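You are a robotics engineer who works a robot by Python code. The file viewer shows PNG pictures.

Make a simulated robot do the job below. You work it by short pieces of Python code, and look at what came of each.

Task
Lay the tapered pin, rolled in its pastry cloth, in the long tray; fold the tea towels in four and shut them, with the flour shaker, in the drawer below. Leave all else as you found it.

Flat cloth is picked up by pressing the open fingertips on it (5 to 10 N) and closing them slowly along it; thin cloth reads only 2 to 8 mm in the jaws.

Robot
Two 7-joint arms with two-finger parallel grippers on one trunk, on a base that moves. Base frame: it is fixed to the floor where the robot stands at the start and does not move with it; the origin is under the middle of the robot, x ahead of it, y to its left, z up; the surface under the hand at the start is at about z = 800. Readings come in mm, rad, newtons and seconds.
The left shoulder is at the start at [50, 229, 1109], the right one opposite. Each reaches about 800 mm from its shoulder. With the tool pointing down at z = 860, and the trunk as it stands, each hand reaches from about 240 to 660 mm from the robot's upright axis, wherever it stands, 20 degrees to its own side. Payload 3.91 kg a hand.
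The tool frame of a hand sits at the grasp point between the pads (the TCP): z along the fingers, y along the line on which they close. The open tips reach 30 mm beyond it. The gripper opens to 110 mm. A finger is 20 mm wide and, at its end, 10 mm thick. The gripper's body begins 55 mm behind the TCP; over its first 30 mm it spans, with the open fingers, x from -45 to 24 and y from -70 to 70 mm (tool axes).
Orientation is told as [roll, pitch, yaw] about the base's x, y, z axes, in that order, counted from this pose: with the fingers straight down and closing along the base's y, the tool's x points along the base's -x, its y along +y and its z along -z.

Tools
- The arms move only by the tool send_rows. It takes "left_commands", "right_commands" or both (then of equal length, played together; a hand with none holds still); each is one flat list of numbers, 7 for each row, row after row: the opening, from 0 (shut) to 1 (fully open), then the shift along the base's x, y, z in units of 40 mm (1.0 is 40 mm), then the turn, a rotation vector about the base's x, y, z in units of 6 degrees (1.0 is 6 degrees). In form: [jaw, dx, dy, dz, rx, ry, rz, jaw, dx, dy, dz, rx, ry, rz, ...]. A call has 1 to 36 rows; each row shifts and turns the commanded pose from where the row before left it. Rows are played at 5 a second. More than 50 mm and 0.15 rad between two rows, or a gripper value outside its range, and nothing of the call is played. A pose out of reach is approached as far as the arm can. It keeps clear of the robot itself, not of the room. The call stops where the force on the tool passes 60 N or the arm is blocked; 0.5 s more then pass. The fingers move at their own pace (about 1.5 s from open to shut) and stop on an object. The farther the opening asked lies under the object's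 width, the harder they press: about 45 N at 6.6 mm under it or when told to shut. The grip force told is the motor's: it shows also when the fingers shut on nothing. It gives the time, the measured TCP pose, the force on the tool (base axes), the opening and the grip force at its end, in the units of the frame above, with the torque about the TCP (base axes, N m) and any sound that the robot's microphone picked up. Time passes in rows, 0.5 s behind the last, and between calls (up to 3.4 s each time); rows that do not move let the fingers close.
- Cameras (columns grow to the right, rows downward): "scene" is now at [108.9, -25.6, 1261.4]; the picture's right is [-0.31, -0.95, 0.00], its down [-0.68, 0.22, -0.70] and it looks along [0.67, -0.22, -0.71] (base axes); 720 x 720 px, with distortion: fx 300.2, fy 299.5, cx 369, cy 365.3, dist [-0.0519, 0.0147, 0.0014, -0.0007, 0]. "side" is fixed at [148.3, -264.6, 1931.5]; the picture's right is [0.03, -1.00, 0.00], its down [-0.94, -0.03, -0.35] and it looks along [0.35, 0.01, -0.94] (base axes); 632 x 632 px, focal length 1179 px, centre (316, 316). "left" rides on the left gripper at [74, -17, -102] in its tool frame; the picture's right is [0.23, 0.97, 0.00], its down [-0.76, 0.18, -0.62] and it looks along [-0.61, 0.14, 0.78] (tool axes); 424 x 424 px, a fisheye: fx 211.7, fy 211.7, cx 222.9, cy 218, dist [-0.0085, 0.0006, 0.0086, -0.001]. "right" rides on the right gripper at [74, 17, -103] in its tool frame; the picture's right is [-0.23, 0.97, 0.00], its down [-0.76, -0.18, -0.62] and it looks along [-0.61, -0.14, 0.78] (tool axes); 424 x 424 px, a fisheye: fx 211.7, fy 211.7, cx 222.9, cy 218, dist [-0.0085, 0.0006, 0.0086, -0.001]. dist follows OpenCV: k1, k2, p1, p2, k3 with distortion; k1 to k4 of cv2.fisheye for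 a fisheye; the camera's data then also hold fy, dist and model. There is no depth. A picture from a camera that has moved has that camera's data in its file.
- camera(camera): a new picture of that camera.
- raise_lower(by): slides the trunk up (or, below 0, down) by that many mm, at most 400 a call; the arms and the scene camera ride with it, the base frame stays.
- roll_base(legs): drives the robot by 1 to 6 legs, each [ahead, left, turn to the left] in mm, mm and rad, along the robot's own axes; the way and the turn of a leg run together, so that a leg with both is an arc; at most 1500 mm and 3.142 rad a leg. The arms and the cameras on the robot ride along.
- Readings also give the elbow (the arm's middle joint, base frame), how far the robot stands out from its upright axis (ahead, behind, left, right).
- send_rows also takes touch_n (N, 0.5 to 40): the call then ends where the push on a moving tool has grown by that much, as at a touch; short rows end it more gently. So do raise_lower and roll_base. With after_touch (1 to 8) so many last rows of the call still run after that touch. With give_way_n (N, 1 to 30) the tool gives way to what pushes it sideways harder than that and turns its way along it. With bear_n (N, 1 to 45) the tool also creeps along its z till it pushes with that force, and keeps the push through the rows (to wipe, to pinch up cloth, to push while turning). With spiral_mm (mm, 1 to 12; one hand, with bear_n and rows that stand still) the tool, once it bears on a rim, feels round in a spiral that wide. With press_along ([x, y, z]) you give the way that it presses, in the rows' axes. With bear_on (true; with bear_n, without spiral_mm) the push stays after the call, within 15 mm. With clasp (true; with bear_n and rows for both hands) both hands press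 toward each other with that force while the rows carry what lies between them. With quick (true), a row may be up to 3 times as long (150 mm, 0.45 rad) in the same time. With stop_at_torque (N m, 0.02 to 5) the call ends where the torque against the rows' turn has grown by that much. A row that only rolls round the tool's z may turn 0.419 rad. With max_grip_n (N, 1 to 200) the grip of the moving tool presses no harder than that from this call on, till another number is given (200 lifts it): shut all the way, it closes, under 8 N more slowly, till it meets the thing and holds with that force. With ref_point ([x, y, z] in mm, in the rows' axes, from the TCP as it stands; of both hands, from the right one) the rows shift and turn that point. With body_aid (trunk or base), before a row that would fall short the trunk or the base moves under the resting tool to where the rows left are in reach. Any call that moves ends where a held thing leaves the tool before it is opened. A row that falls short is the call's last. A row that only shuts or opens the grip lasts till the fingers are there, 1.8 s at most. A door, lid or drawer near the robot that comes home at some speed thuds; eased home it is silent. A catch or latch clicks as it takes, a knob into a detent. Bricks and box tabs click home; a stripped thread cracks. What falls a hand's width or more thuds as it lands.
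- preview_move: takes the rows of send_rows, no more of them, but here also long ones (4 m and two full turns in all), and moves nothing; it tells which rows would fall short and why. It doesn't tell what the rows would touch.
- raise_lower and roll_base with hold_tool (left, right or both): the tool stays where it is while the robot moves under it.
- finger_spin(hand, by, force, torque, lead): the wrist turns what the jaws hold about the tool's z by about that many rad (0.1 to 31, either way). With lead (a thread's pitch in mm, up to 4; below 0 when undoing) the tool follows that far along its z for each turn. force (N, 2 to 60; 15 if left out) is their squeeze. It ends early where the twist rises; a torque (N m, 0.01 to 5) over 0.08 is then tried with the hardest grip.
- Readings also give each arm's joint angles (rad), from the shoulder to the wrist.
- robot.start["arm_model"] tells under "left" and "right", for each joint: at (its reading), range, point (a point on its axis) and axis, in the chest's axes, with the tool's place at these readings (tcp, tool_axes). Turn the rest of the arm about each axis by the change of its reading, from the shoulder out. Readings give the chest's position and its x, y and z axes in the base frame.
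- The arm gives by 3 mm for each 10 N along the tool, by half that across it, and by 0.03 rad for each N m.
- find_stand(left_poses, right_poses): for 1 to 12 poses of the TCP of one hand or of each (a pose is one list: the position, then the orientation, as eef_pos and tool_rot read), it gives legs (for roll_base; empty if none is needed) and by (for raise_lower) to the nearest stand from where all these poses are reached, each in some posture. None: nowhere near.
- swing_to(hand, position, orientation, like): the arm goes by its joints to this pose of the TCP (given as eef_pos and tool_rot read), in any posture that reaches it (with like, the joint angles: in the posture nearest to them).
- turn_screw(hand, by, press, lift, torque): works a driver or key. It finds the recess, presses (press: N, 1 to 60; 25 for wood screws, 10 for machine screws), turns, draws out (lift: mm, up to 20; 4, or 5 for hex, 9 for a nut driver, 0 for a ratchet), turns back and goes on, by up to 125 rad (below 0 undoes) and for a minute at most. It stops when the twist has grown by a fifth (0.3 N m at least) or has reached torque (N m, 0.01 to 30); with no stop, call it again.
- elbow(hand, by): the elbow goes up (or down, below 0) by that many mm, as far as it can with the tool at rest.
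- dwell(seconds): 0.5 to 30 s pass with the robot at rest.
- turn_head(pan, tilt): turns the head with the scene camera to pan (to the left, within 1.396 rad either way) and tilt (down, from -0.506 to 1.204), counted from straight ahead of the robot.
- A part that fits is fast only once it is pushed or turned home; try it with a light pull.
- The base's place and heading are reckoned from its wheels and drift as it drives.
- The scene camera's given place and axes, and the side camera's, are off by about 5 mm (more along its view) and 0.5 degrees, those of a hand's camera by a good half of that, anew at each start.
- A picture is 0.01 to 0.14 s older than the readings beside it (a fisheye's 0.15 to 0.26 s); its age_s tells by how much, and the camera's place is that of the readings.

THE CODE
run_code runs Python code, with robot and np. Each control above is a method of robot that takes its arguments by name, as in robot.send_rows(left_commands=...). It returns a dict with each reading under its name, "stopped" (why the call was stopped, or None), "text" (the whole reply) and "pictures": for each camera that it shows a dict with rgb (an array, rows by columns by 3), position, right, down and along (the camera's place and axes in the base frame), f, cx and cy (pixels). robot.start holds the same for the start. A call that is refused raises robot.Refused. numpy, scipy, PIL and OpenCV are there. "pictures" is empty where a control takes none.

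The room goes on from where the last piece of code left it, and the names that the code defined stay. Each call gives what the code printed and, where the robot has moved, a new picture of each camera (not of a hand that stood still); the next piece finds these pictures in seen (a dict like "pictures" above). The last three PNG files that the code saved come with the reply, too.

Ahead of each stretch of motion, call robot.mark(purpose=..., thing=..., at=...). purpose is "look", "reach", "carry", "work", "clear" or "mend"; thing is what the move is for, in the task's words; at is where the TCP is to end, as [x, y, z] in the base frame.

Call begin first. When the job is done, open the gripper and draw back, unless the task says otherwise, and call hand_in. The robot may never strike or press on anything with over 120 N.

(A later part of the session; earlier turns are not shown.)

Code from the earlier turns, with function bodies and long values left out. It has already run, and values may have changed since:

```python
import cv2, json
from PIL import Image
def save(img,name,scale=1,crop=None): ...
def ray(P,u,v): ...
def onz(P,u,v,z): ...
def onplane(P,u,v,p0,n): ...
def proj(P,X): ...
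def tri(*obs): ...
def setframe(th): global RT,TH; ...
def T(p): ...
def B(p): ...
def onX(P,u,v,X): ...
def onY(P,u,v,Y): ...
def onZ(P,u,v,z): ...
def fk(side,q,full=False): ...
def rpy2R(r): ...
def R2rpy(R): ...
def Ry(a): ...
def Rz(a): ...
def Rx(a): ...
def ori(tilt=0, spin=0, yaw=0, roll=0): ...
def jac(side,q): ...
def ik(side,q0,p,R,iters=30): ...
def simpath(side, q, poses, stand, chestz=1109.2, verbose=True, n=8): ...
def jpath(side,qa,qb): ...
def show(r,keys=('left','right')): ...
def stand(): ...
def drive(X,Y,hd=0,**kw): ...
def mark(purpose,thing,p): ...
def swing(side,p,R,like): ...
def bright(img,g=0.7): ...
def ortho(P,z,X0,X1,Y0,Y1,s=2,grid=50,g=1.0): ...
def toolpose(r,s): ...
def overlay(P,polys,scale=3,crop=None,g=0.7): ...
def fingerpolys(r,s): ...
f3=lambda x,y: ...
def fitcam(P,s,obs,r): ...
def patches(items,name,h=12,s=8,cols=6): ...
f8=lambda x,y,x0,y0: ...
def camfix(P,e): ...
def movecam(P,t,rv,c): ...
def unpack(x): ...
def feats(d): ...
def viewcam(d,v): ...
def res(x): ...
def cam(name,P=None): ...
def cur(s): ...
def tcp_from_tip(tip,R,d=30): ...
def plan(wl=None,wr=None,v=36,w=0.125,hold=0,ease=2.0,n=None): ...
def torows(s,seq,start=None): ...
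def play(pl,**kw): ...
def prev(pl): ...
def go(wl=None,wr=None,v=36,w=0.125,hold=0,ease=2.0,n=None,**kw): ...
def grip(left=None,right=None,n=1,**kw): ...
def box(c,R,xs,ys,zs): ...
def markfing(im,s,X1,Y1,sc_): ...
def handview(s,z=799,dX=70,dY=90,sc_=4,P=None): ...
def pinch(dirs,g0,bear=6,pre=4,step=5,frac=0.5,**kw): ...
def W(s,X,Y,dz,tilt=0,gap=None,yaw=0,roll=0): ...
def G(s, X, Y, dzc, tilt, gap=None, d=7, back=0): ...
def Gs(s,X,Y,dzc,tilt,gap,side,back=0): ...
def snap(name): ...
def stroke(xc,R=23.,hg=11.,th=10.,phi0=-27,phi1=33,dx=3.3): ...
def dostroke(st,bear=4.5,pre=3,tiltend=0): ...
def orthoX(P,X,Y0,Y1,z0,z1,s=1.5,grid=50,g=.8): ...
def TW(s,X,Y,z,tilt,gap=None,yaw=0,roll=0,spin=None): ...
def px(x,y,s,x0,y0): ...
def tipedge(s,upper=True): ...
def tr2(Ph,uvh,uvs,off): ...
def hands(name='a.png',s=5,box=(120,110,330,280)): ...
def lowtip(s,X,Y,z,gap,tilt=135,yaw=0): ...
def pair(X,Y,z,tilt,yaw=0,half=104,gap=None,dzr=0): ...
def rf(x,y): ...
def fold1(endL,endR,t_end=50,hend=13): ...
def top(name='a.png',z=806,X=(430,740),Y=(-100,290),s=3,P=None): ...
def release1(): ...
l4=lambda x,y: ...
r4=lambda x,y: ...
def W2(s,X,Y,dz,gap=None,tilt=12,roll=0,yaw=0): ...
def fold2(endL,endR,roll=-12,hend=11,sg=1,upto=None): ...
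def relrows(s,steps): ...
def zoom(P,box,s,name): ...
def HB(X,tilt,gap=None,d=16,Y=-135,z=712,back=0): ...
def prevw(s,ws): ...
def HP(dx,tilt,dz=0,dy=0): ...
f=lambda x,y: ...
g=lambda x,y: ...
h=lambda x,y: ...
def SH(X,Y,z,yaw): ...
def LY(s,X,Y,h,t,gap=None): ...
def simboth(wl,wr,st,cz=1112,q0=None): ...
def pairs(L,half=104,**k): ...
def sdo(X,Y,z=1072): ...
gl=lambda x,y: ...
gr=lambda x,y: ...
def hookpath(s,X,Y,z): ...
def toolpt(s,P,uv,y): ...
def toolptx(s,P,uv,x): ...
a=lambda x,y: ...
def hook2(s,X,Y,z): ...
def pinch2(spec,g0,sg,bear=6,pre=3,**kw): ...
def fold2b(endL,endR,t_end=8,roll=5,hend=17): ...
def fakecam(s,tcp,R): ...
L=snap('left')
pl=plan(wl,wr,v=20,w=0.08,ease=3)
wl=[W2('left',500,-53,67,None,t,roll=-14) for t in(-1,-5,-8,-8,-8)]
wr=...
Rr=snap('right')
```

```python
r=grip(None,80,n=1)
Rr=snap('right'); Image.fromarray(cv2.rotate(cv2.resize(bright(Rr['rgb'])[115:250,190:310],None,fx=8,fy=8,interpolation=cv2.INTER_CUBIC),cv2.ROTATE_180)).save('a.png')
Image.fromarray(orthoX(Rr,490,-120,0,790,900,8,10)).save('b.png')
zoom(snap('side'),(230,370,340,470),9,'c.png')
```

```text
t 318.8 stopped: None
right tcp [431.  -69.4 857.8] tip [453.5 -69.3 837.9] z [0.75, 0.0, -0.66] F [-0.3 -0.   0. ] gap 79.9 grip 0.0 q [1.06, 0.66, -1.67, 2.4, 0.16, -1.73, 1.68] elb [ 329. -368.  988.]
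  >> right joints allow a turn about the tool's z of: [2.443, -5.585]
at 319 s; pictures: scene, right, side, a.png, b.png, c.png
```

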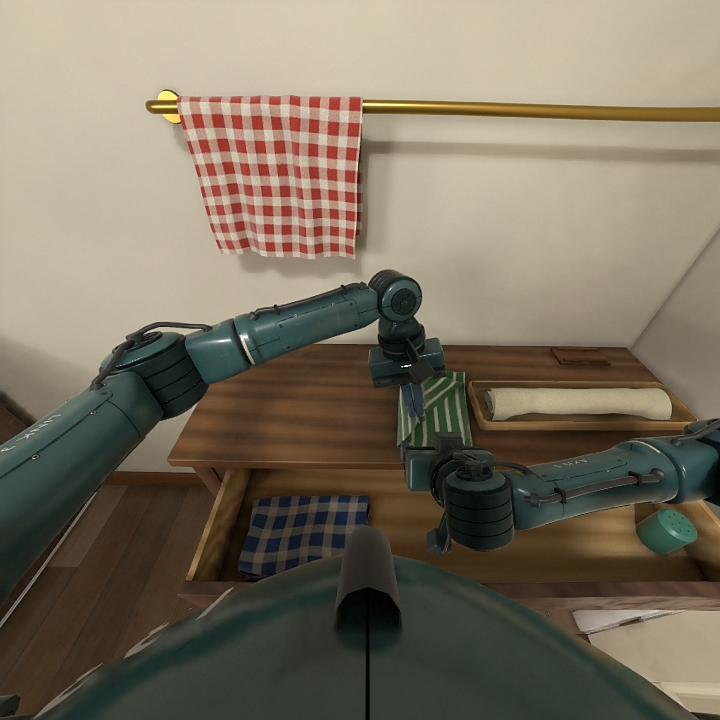

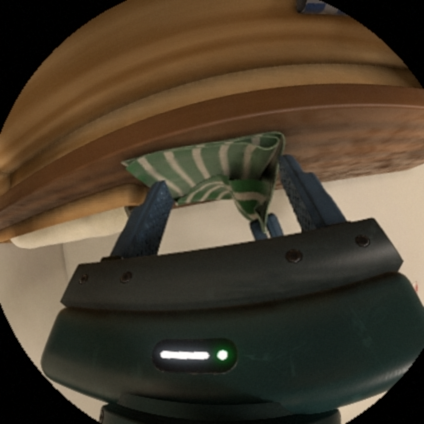

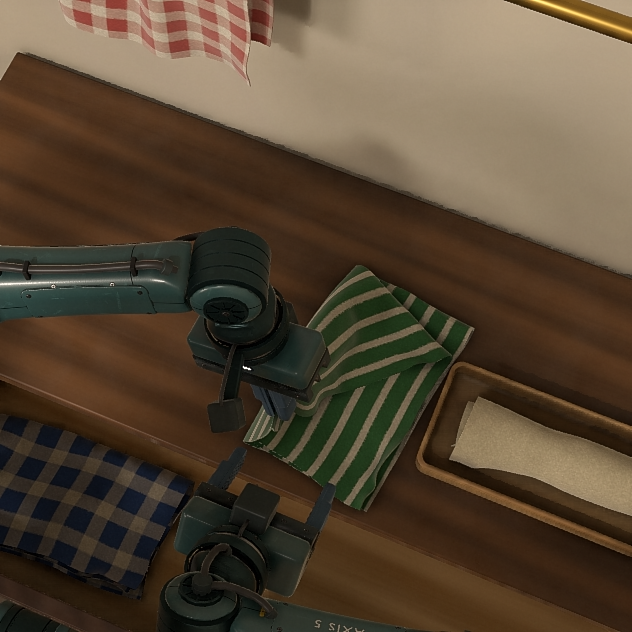

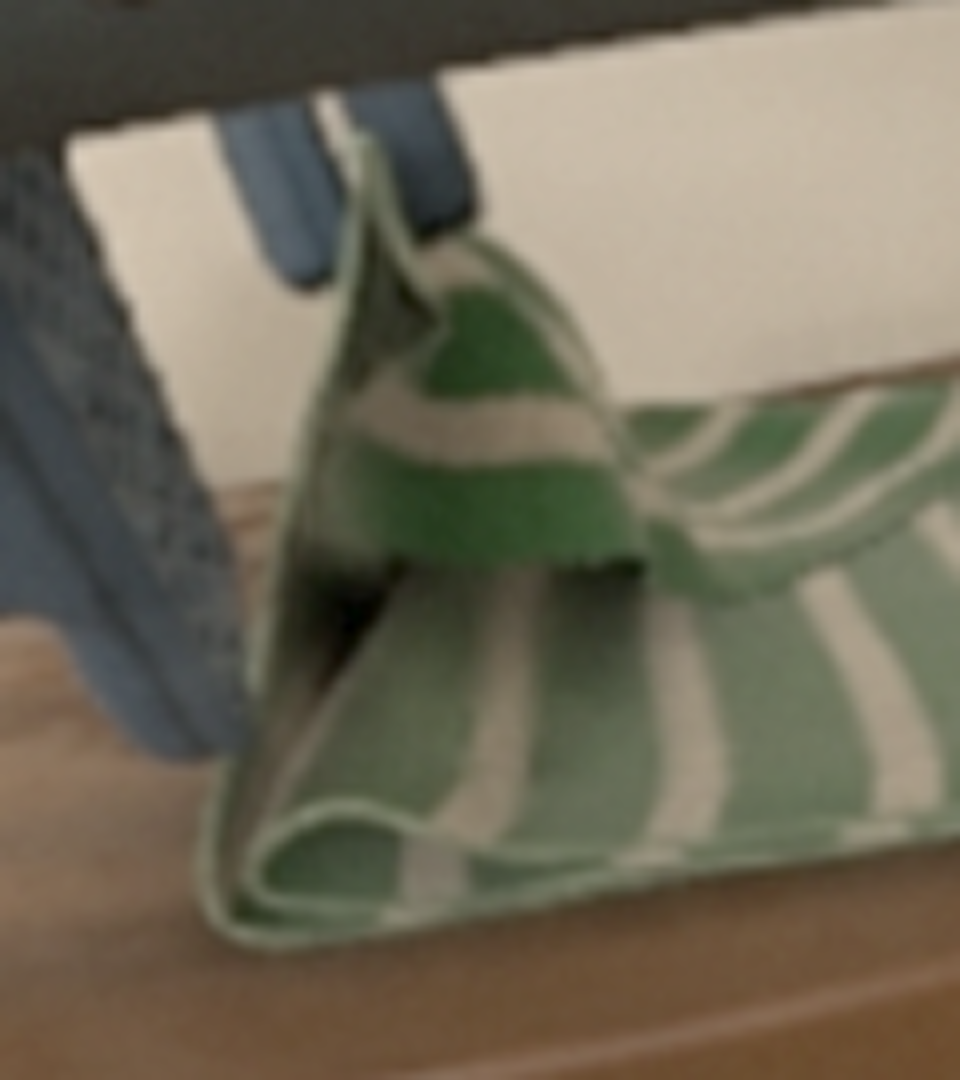

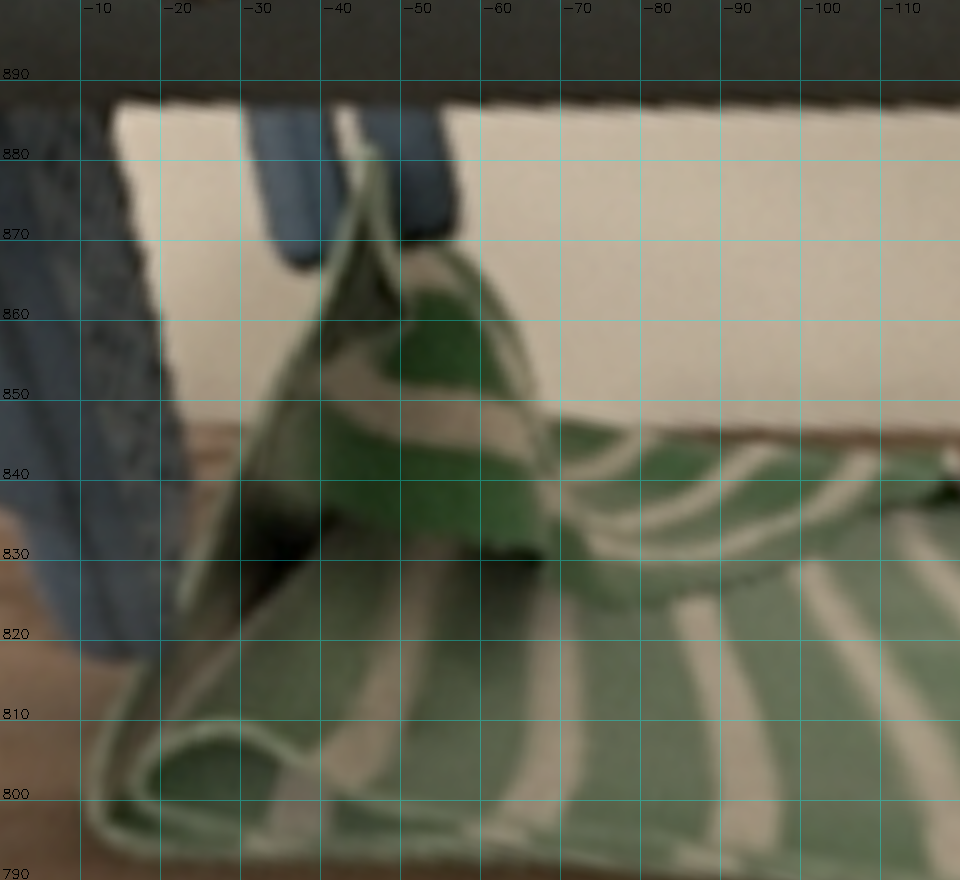

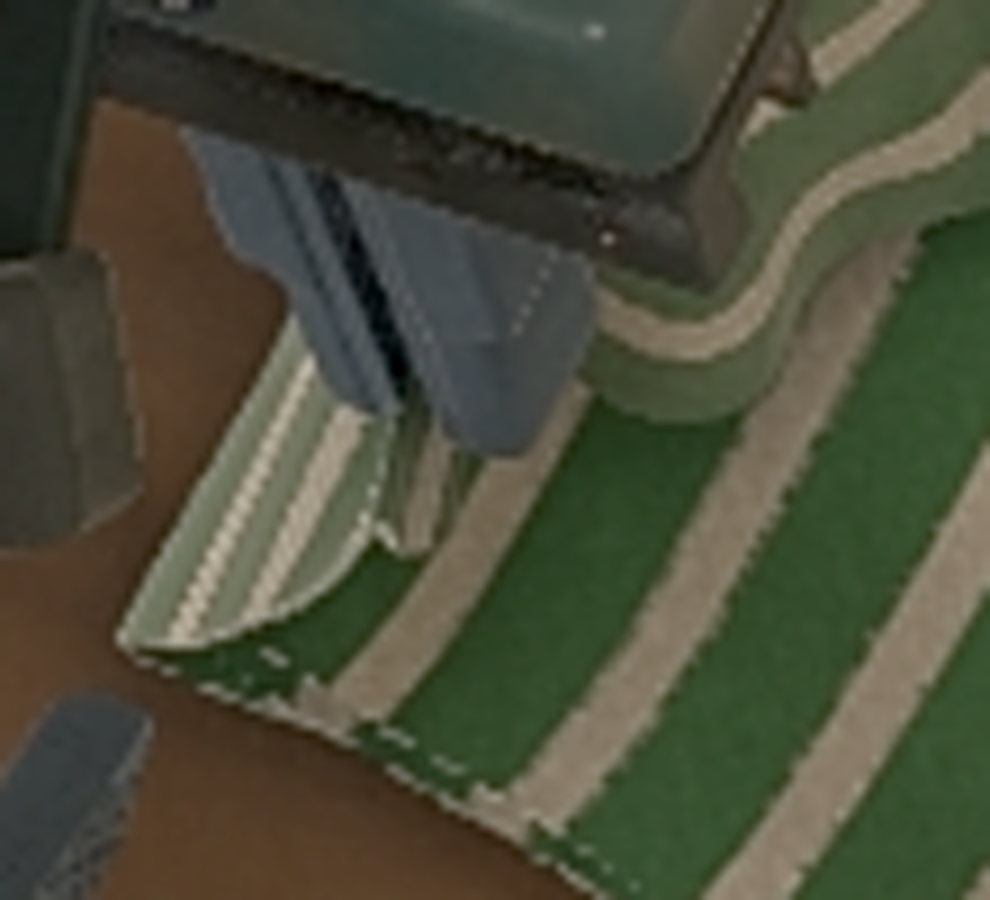

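```python
wl=[W2('left',500,-56,64,None,-8,roll=-35),W2('left',500,-62,58,None,-8,roll=-58)]
pl=plan(wl,None,v=10,w=0.08,ease=2,hold=1); prev(pl)
r=play(pl)
Rr=snap('right')
Image.fromarray(orthoX(Rr,488,-120,0,790,900,8,10)).save('b.png')
zoom(snap('side'),(230,370,340,470),9,'c.png'); zoom(snap('left'),(130,60,340,260),5,'a.png')
```

```text
preview 13 rows: every row is in reach
t 321.8 stopped: None
left tcp [503.6 -36.7 878. ] tip [499.5 -61.9 862.2] z [-0.14, -0.84, -0.53] F [ 0.5  0.2 -0.1] gap 2.6 grip 14.5 q [0.92, 0.35, -1.07, 1.51, 1.71, -1.04, 0.72] elb [342. 355. 941.]
  >> left joints allow a turn about the tool's z of: [3.665, -2.269]
at 322 s; pictures: scene, left, side, b.png, c.png, a.png
```

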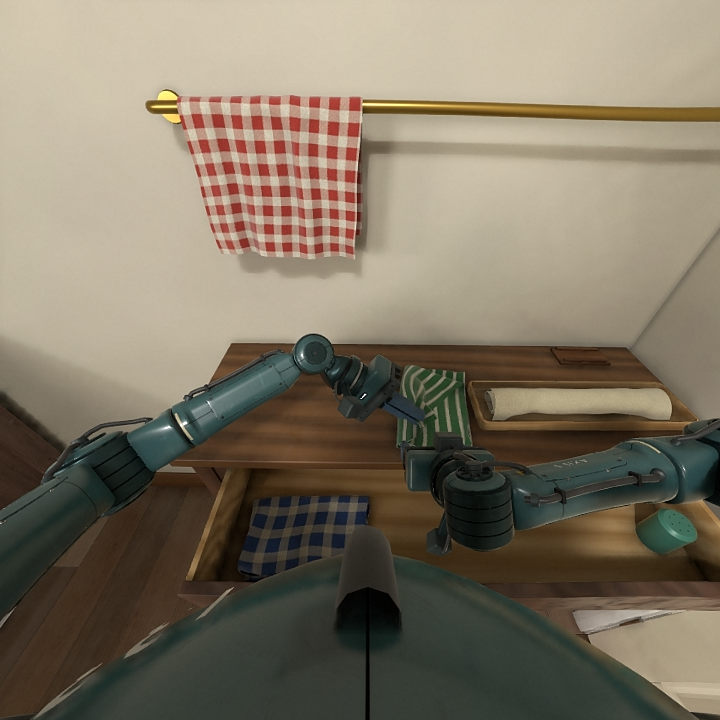

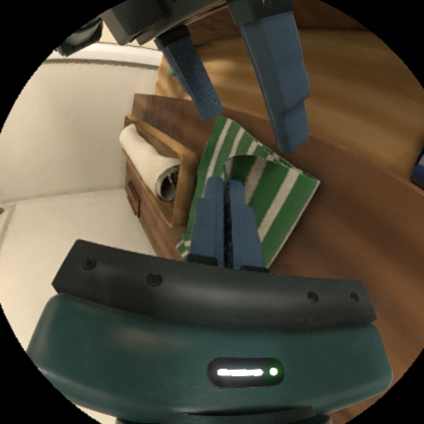

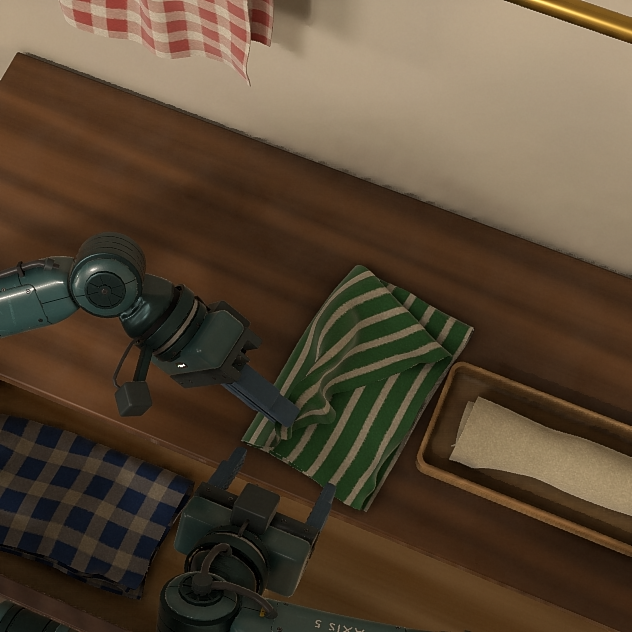

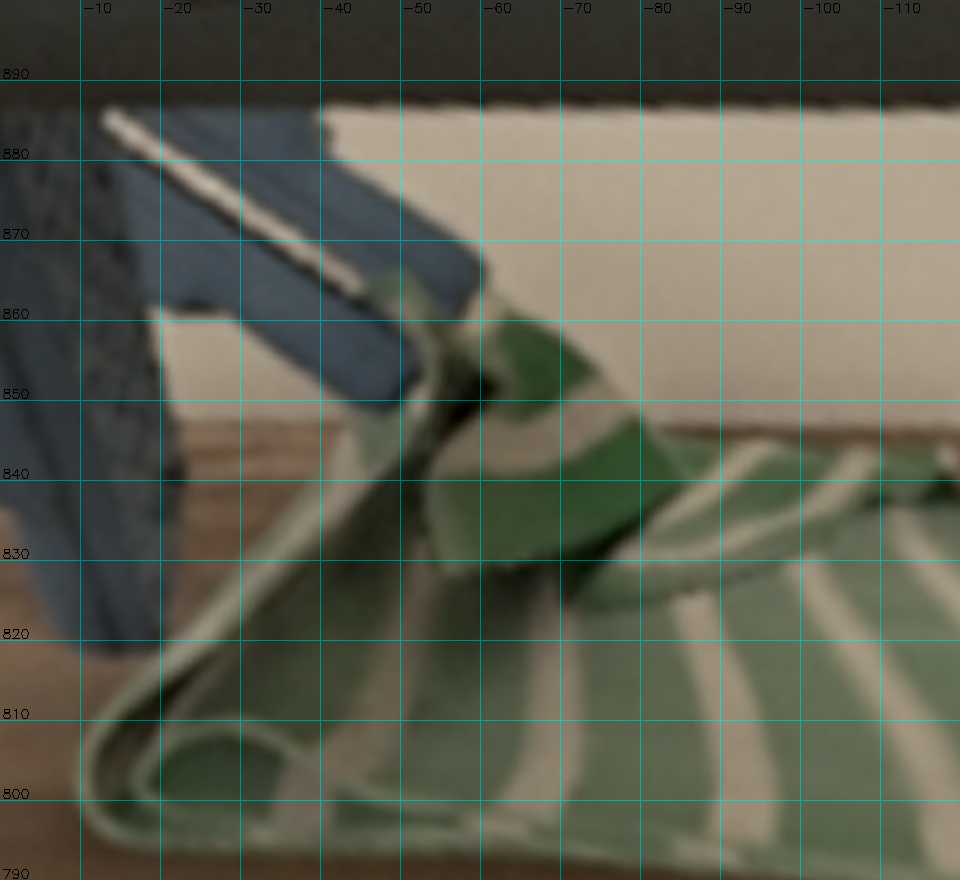

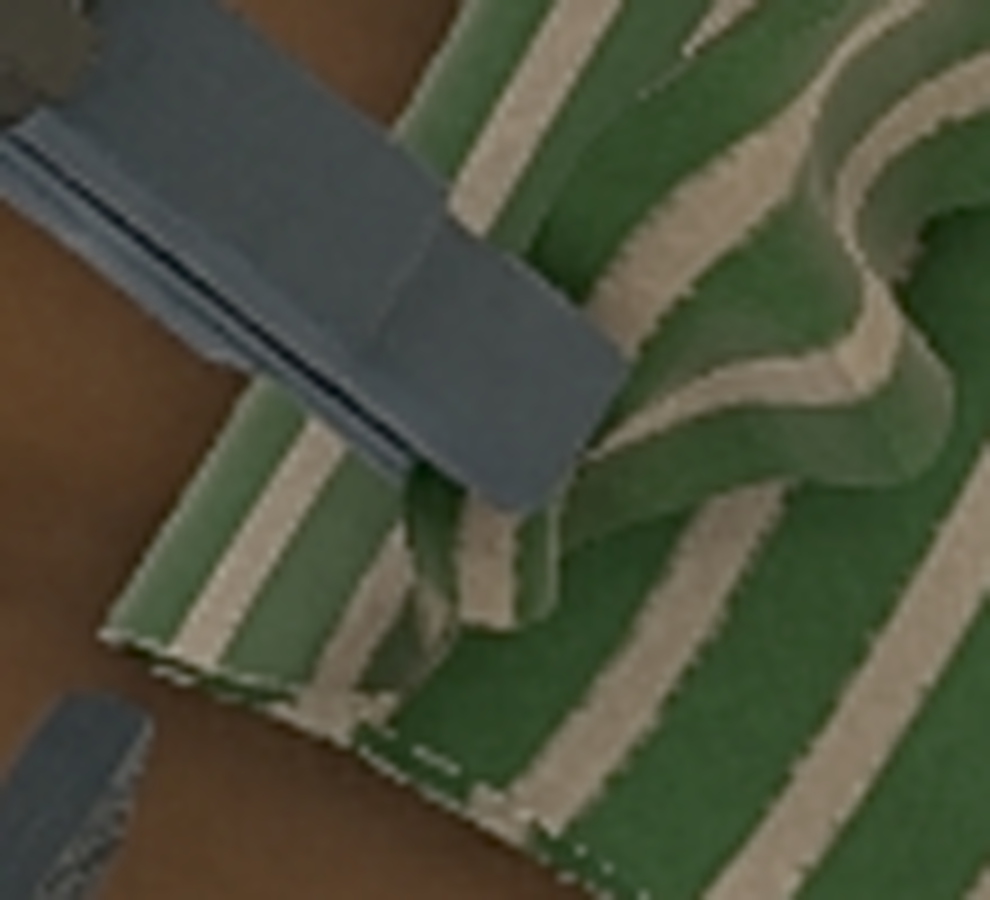

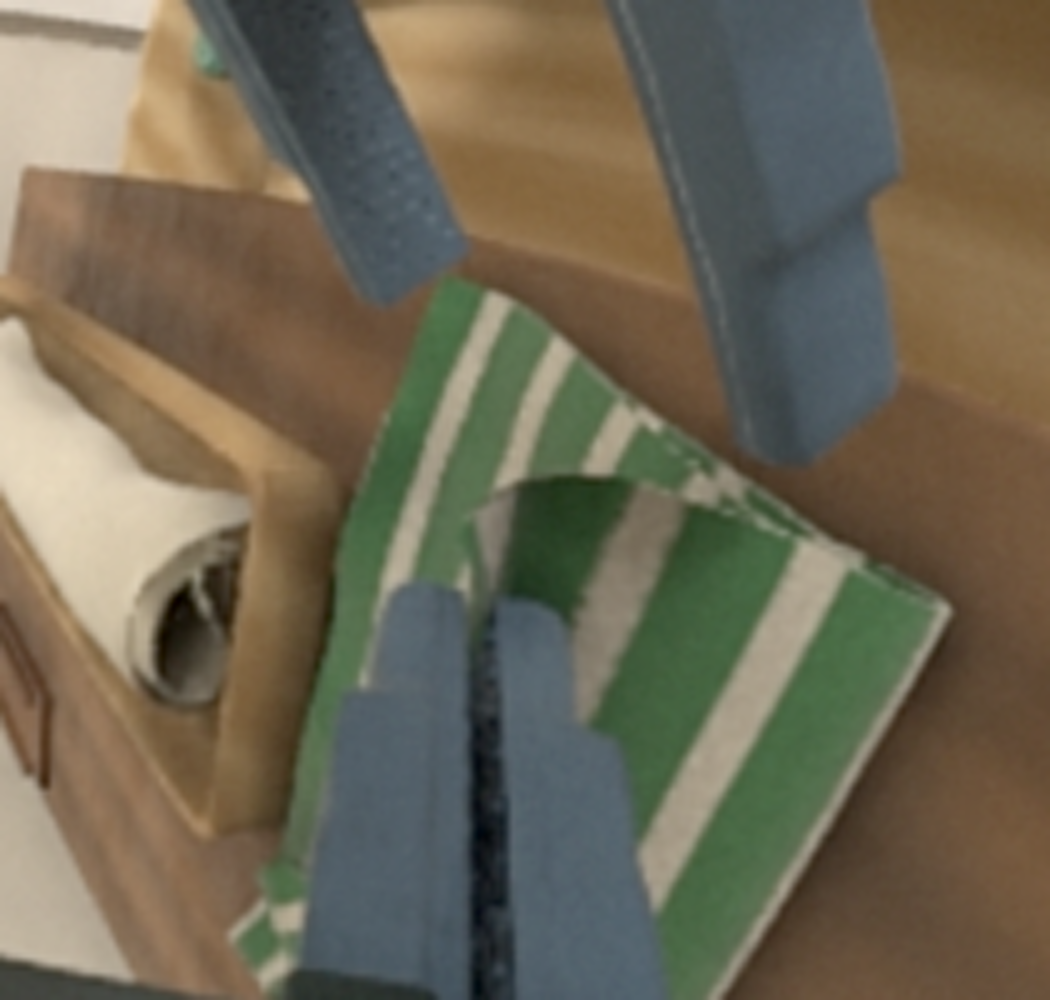

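```python
Sd=snap('side'); Sc=snap('scene'); Lh=snap('left')
ro=lambda Y,z:proj(Rr,B([488,Y,z]))[0]
off=np.array([11,2.])
for nm,a_,b_ in(('kink',(-62.5,852),(545,622)),('bulge',(-86,842),(948,420)),('ridge',(-49,865),(425,590)),('edge',(-70,830.5),(640,522))):
    X,e=tri((Rr,*ro(*a_)),(Sd,*(np.array(px(*b_,9,230,370))-off))); print(nm,T(X).round(1),e)
for X in(480,485,490,495,500,505,510):
    P=onX(Rr,*ro(-55.5,828),X); print(X,P.round(1),'side px',((proj(Sd,B(P))[0]+off-[230,370])*9).round(),'scene',((proj(Sc,B(P+[0,-6,3]))[0]-[385,395])*14).round())
zoom(Sc,(385,395,455,460),14,'a.png')
```

```text
kink [479.5 -61.2 853.2] [0.8, 0.8]
bulge [520.  -90.8 836.3] [1.2, 1.2]
ridge [475.2 -49.2 865.7] [0.1, 0.1]
edge [498.6 -66.8 828.6] [4.3, 4.3]
480 [480.  -55.4 830.1] side px [505. 652.] scene [490. 555.]
485 [485.  -55.4 828.8] side px [524. 614.] scene [484. 529.]
490 [490.  -55.5 827.5] side px [543. 575.] scene [479. 503.]
495 [495.  -55.6 826.1] side px [562. 537.] scene [474. 477.]
500 [500.  -55.7 824.8] side px [581. 498.] scene [469. 452.]
505 [505.  -55.8 823.5] side px [600. 460.] scene [464. 428.]
510 [510.  -55.9 822.2] side px [618. 423.] scene [459. 403.]
at 322 s; pictures: a.png
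```

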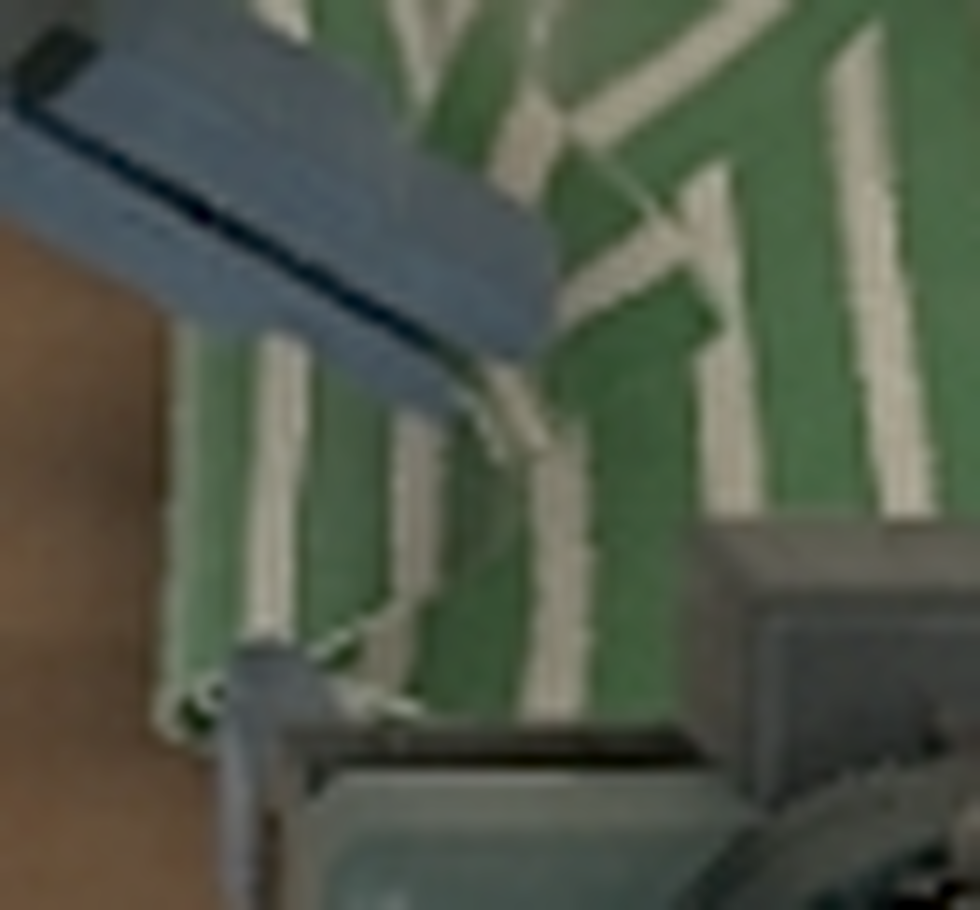

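```python
wr=[TW('right',455,-67,828,62,32,spin=0),TW('right',462,-67,819,72,32,spin=0),TW('right',490,-67,818,72,32,spin=0),TW('right',507,-67,821,72,32,spin=0),TW('right',508,-67,828,72,32,spin=0)]
pl=plan(None,wr,v=9,w=0.07,ease=2); prev(pl)
r=play(pl)
Rr=snap('right')
Image.fromarray(orthoX(Rr,490,-120,0,790,900,8,10)).save('b.png')
zoom(snap('side'),(230,370,340,470),9,'c.png'); zoom(snap('left'),(130,60,340,260),5,'a.png')
```

```text
preview 14 rows: every row is in reach
t 325.1 stopped: None
right tcp [478.7 -67.7 836.8] tip [507.2 -67.8 827.4] z [0.95, -0.0, -0.31] F [-1.3 -1.1 -3.2] gap 32.2 grip 0.1 q [1.04, 0.61, -1.89, 2.18, -0.39, -1.65, 1.82] elb [ 329. -356.  973.]
  >> right joints allow a turn about the tool's z of: [2.094, -5.585]
at 325 s; pictures: scene, right, side, b.png, c.png, a.png
```

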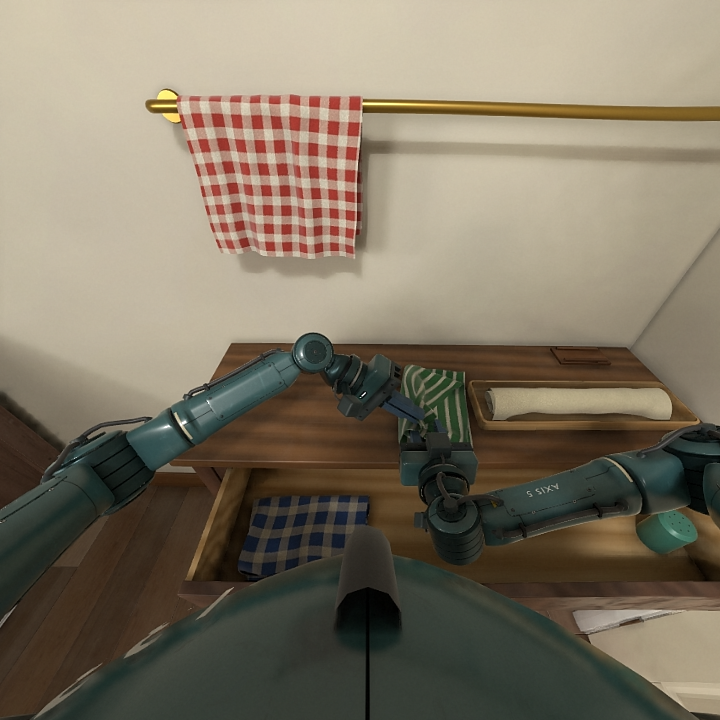

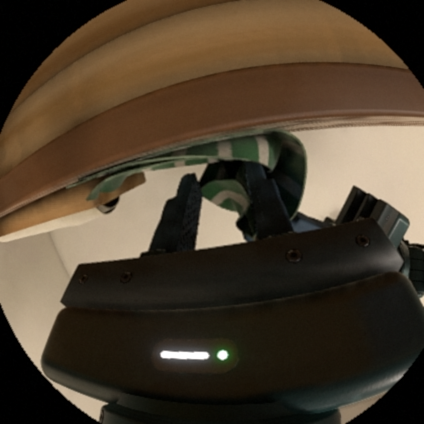

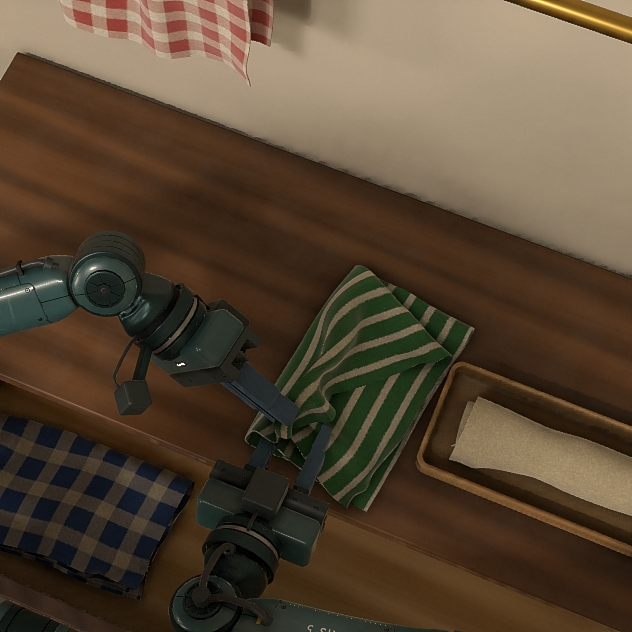

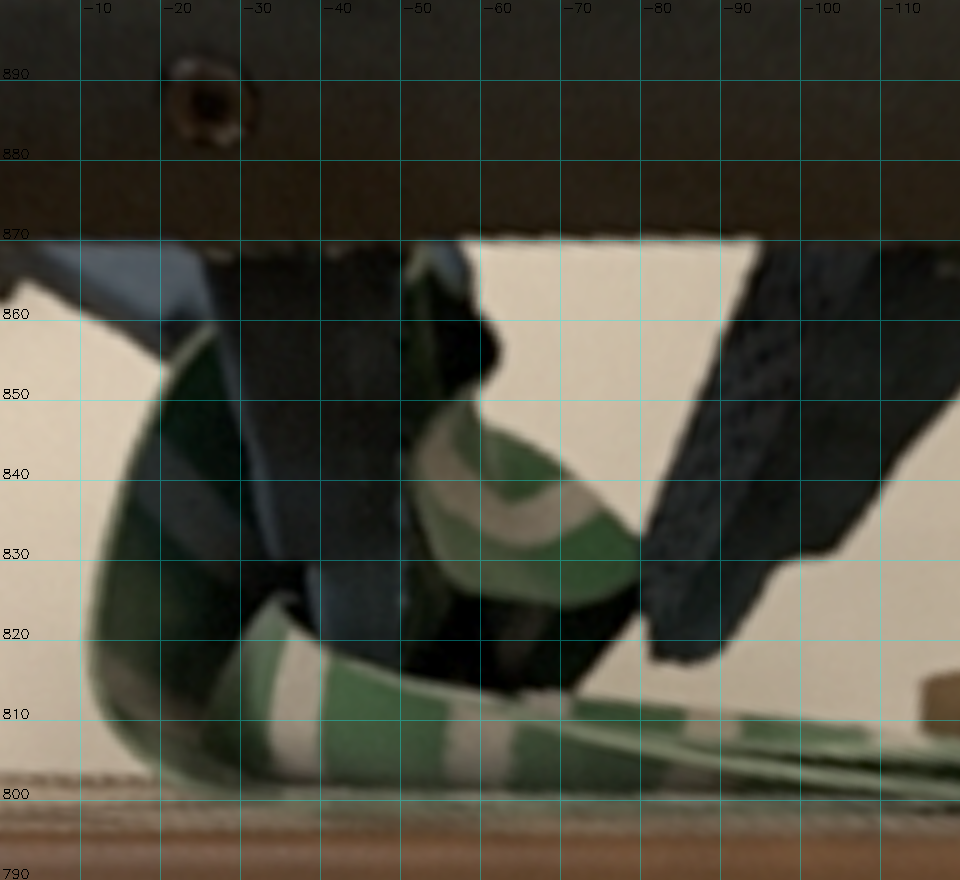

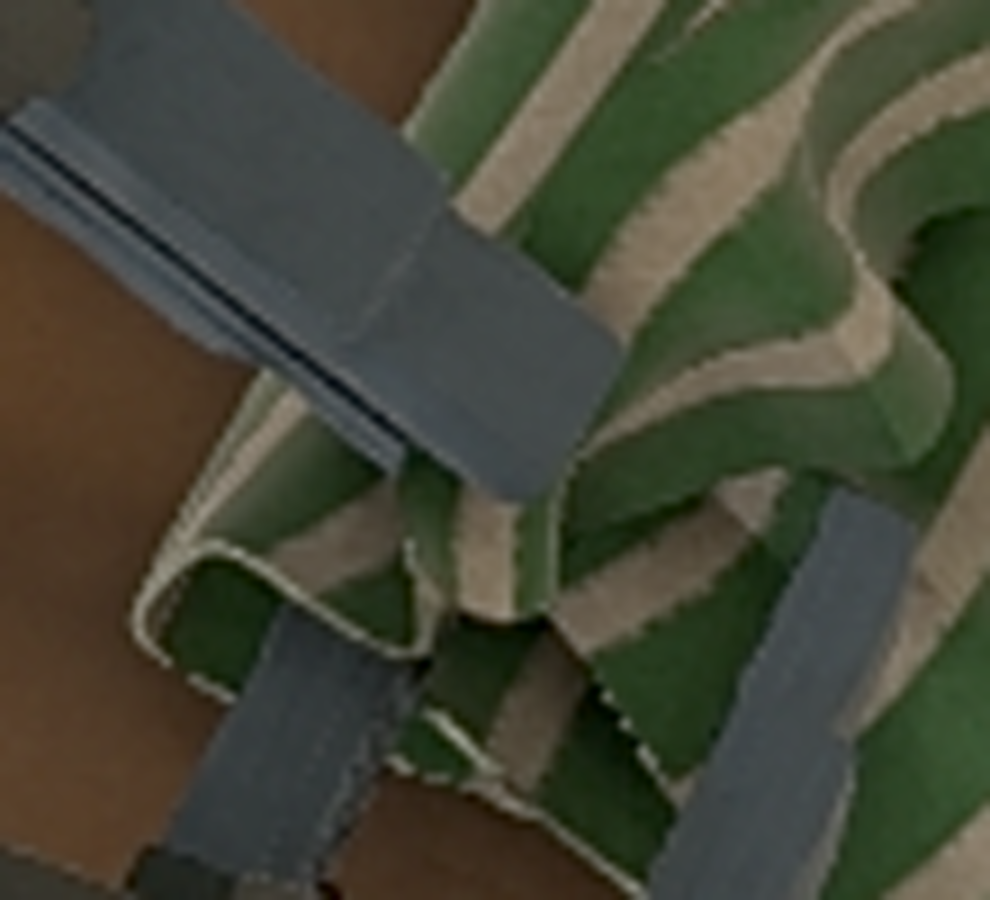

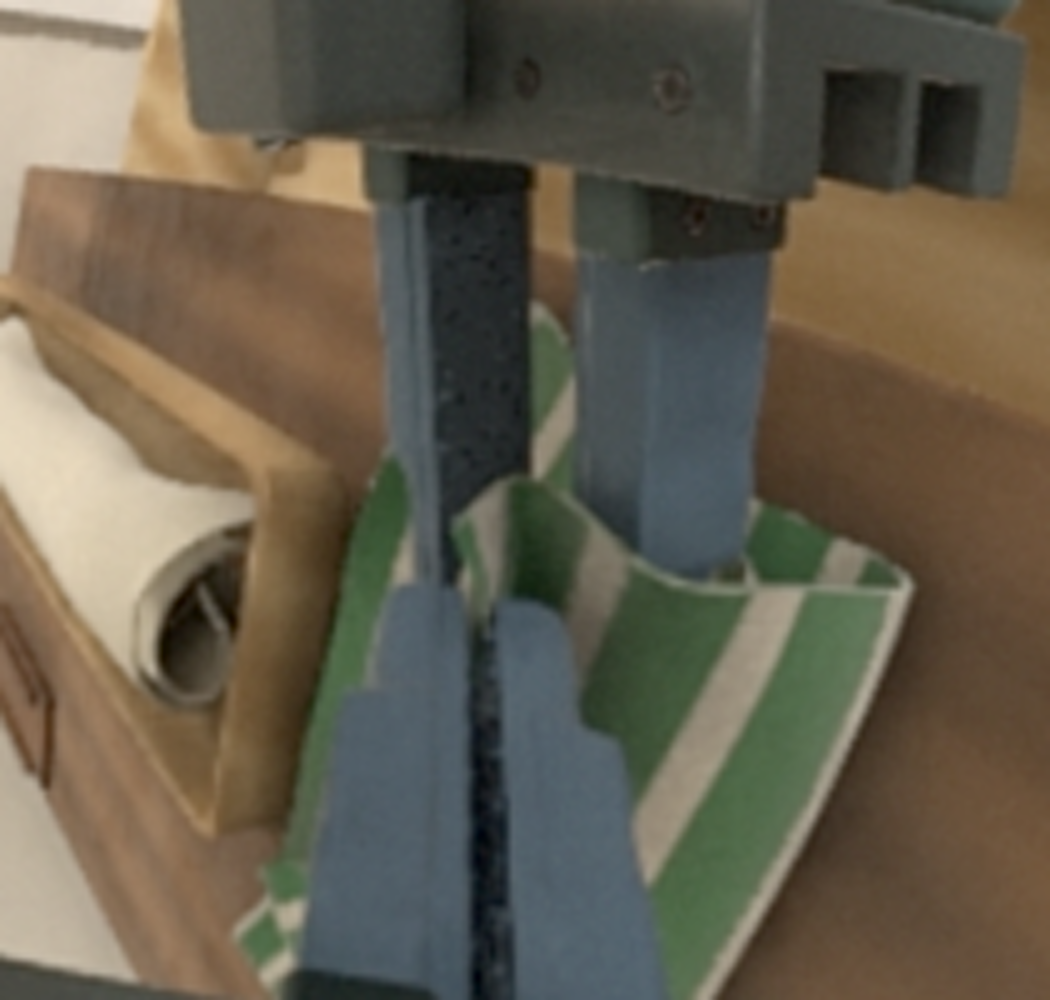

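```python
import inspect
for c in ['side','scene','left','right']: snap(c)
zoom(cam('right'),(60,100,400,424),4,'a.png')
zoom(cam('left'),(60,100,400,424),3,'b.png')
top('c.png',806,(420,740),(-230,60),3)
print(cur('left'),cur('right'))
```

```text
(array([503.8, -36.5, 878.9]), array([[-1. , -0. , -0.1],
       [ 0.1,  0.5, -0.8],
       [ 0.1, -0.8, -0.5]])) (array([478.7, -67.7, 836.8]), array([[-0.3,  0. ,  0.9],
       [-0. ,  1. , -0. ],
       [-0.9, -0. , -0.3]]))
at 325 s; pictures: a.png, b.png, c.png
```

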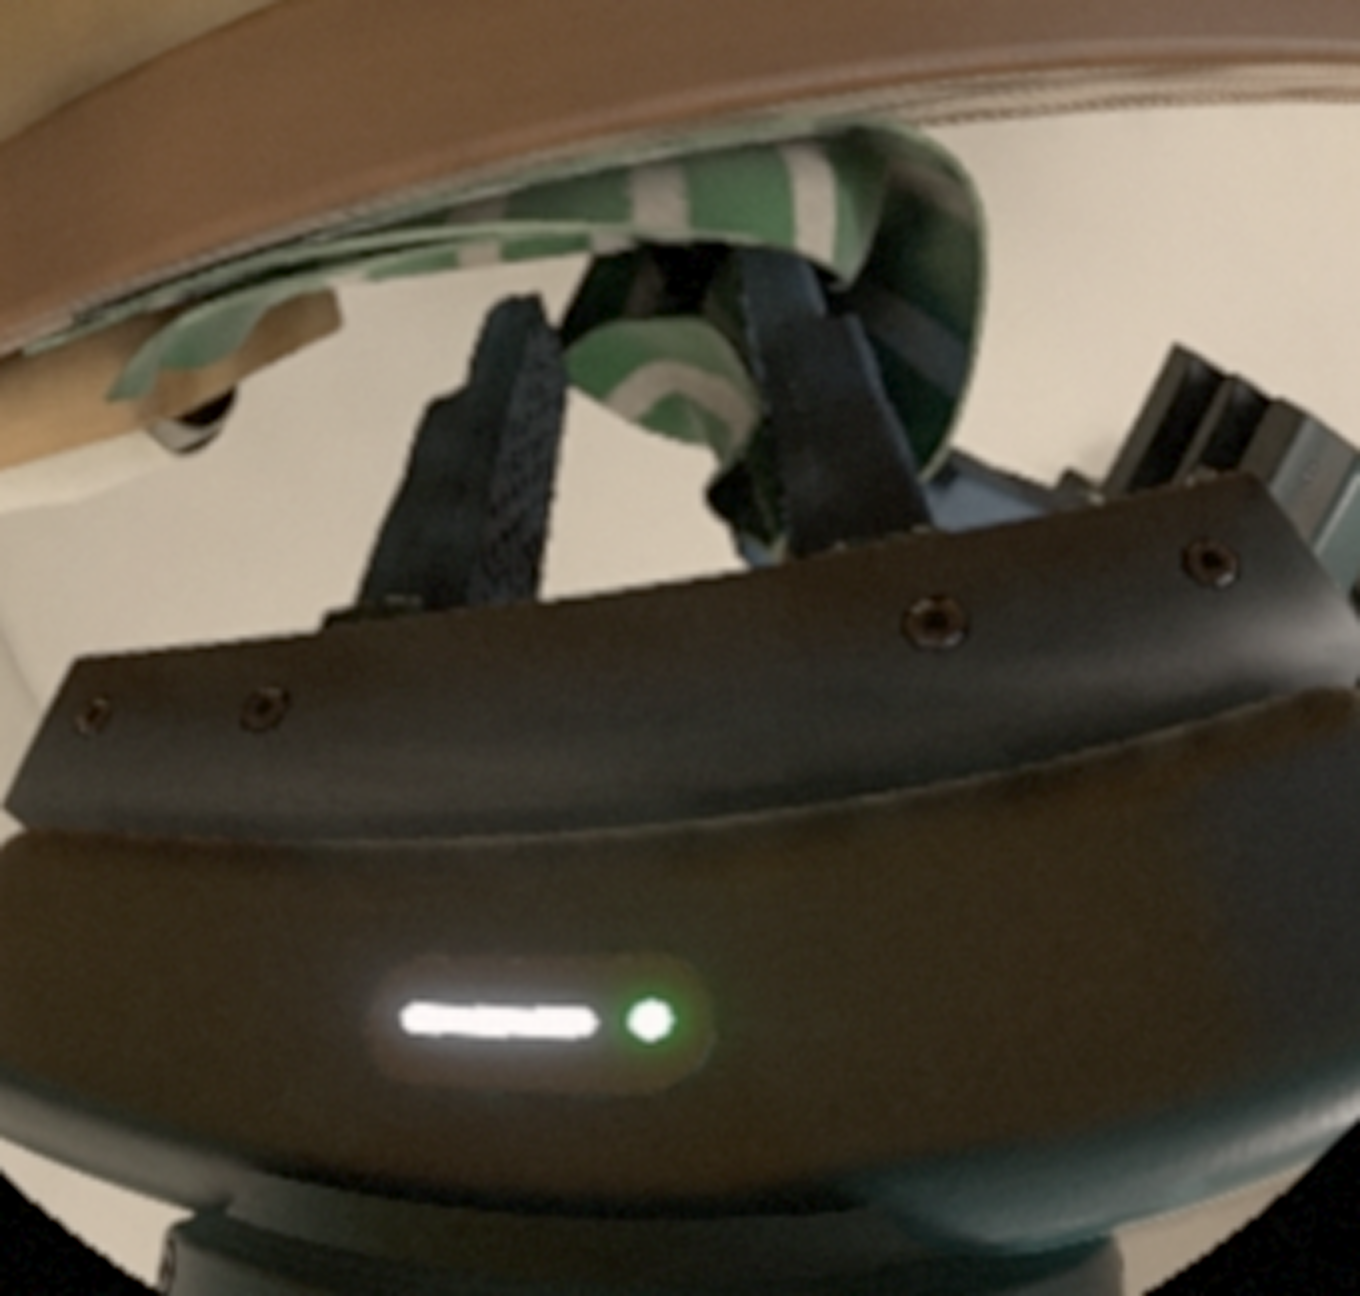

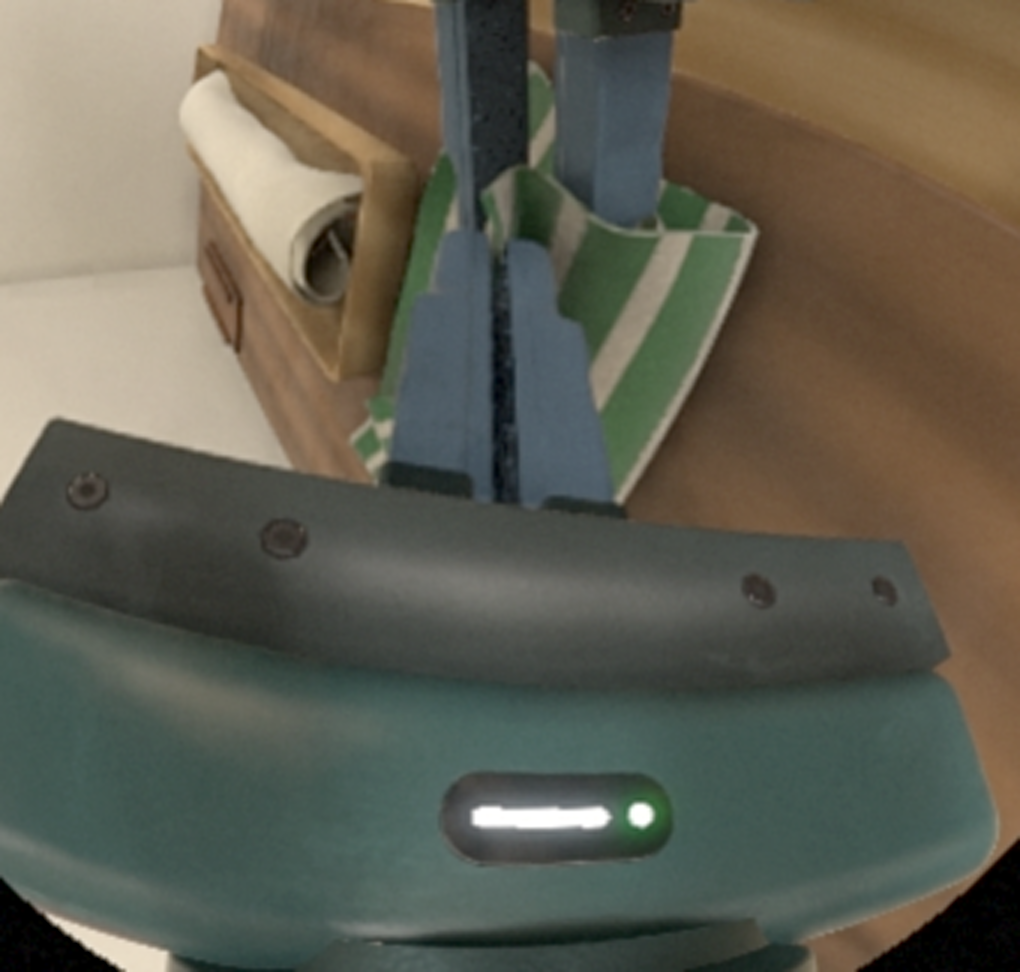

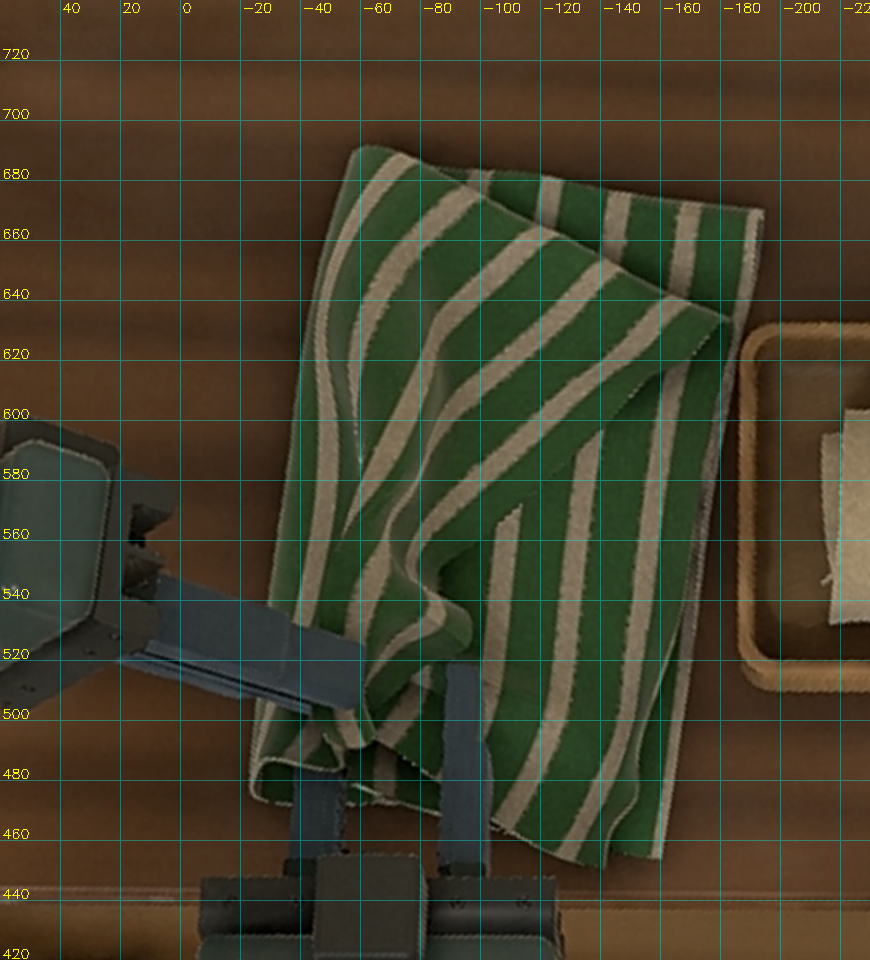

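```python
p,R=cur('right')
mark('mend','green tea towel: take the tucked corner of the top layer',p)
r=show(robot.send_rows(right_commands=relrows('right',[(22,(0,1,0)),(13,(0,1,0)),(0,(0,1,0)),(0,(0,0,0)),(0,(0,0,0)),(0,(0,0,0))]),max_grip_n=25),('right','left'))
for c in ['side','right','left']: snap(c)
zoom(cam('right'),(60,100,400,330),4,'a.png')
zoom(cam('left'),(100,100,360,300),4,'b.png')
top('c.png',806,(420,740),(-230,60),3)
```

```text
t 327.6 stopped: None
right tcp [479.  -64.5 837.4] tip [507.5 -64.3 828. ] z [0.95, 0.01, -0.31] F [-0.7  0.4 -0.3] gap 1.9 grip 27.3 q [1.03, 0.61, -1.89, 2.18, -0.39, -1.65, 1.81] elb [ 329. -355.  972.]
left tcp [503.5 -37.  878.7] tip [499.4 -62.3 863. ] z [-0.14, -0.84, -0.52] F [ 0.9 -0.9  3.6] gap 2.6 grip 14.8 q [0.92, 0.35, -1.07, 1.52, 1.72, -1.04, 0.72] elb [343. 355. 940.]
  >> right joints allow a turn about the tool's z of: [2.094, -5.585]
at 328 s; pictures: scene, right, side, a.png, b.png, c.png
```

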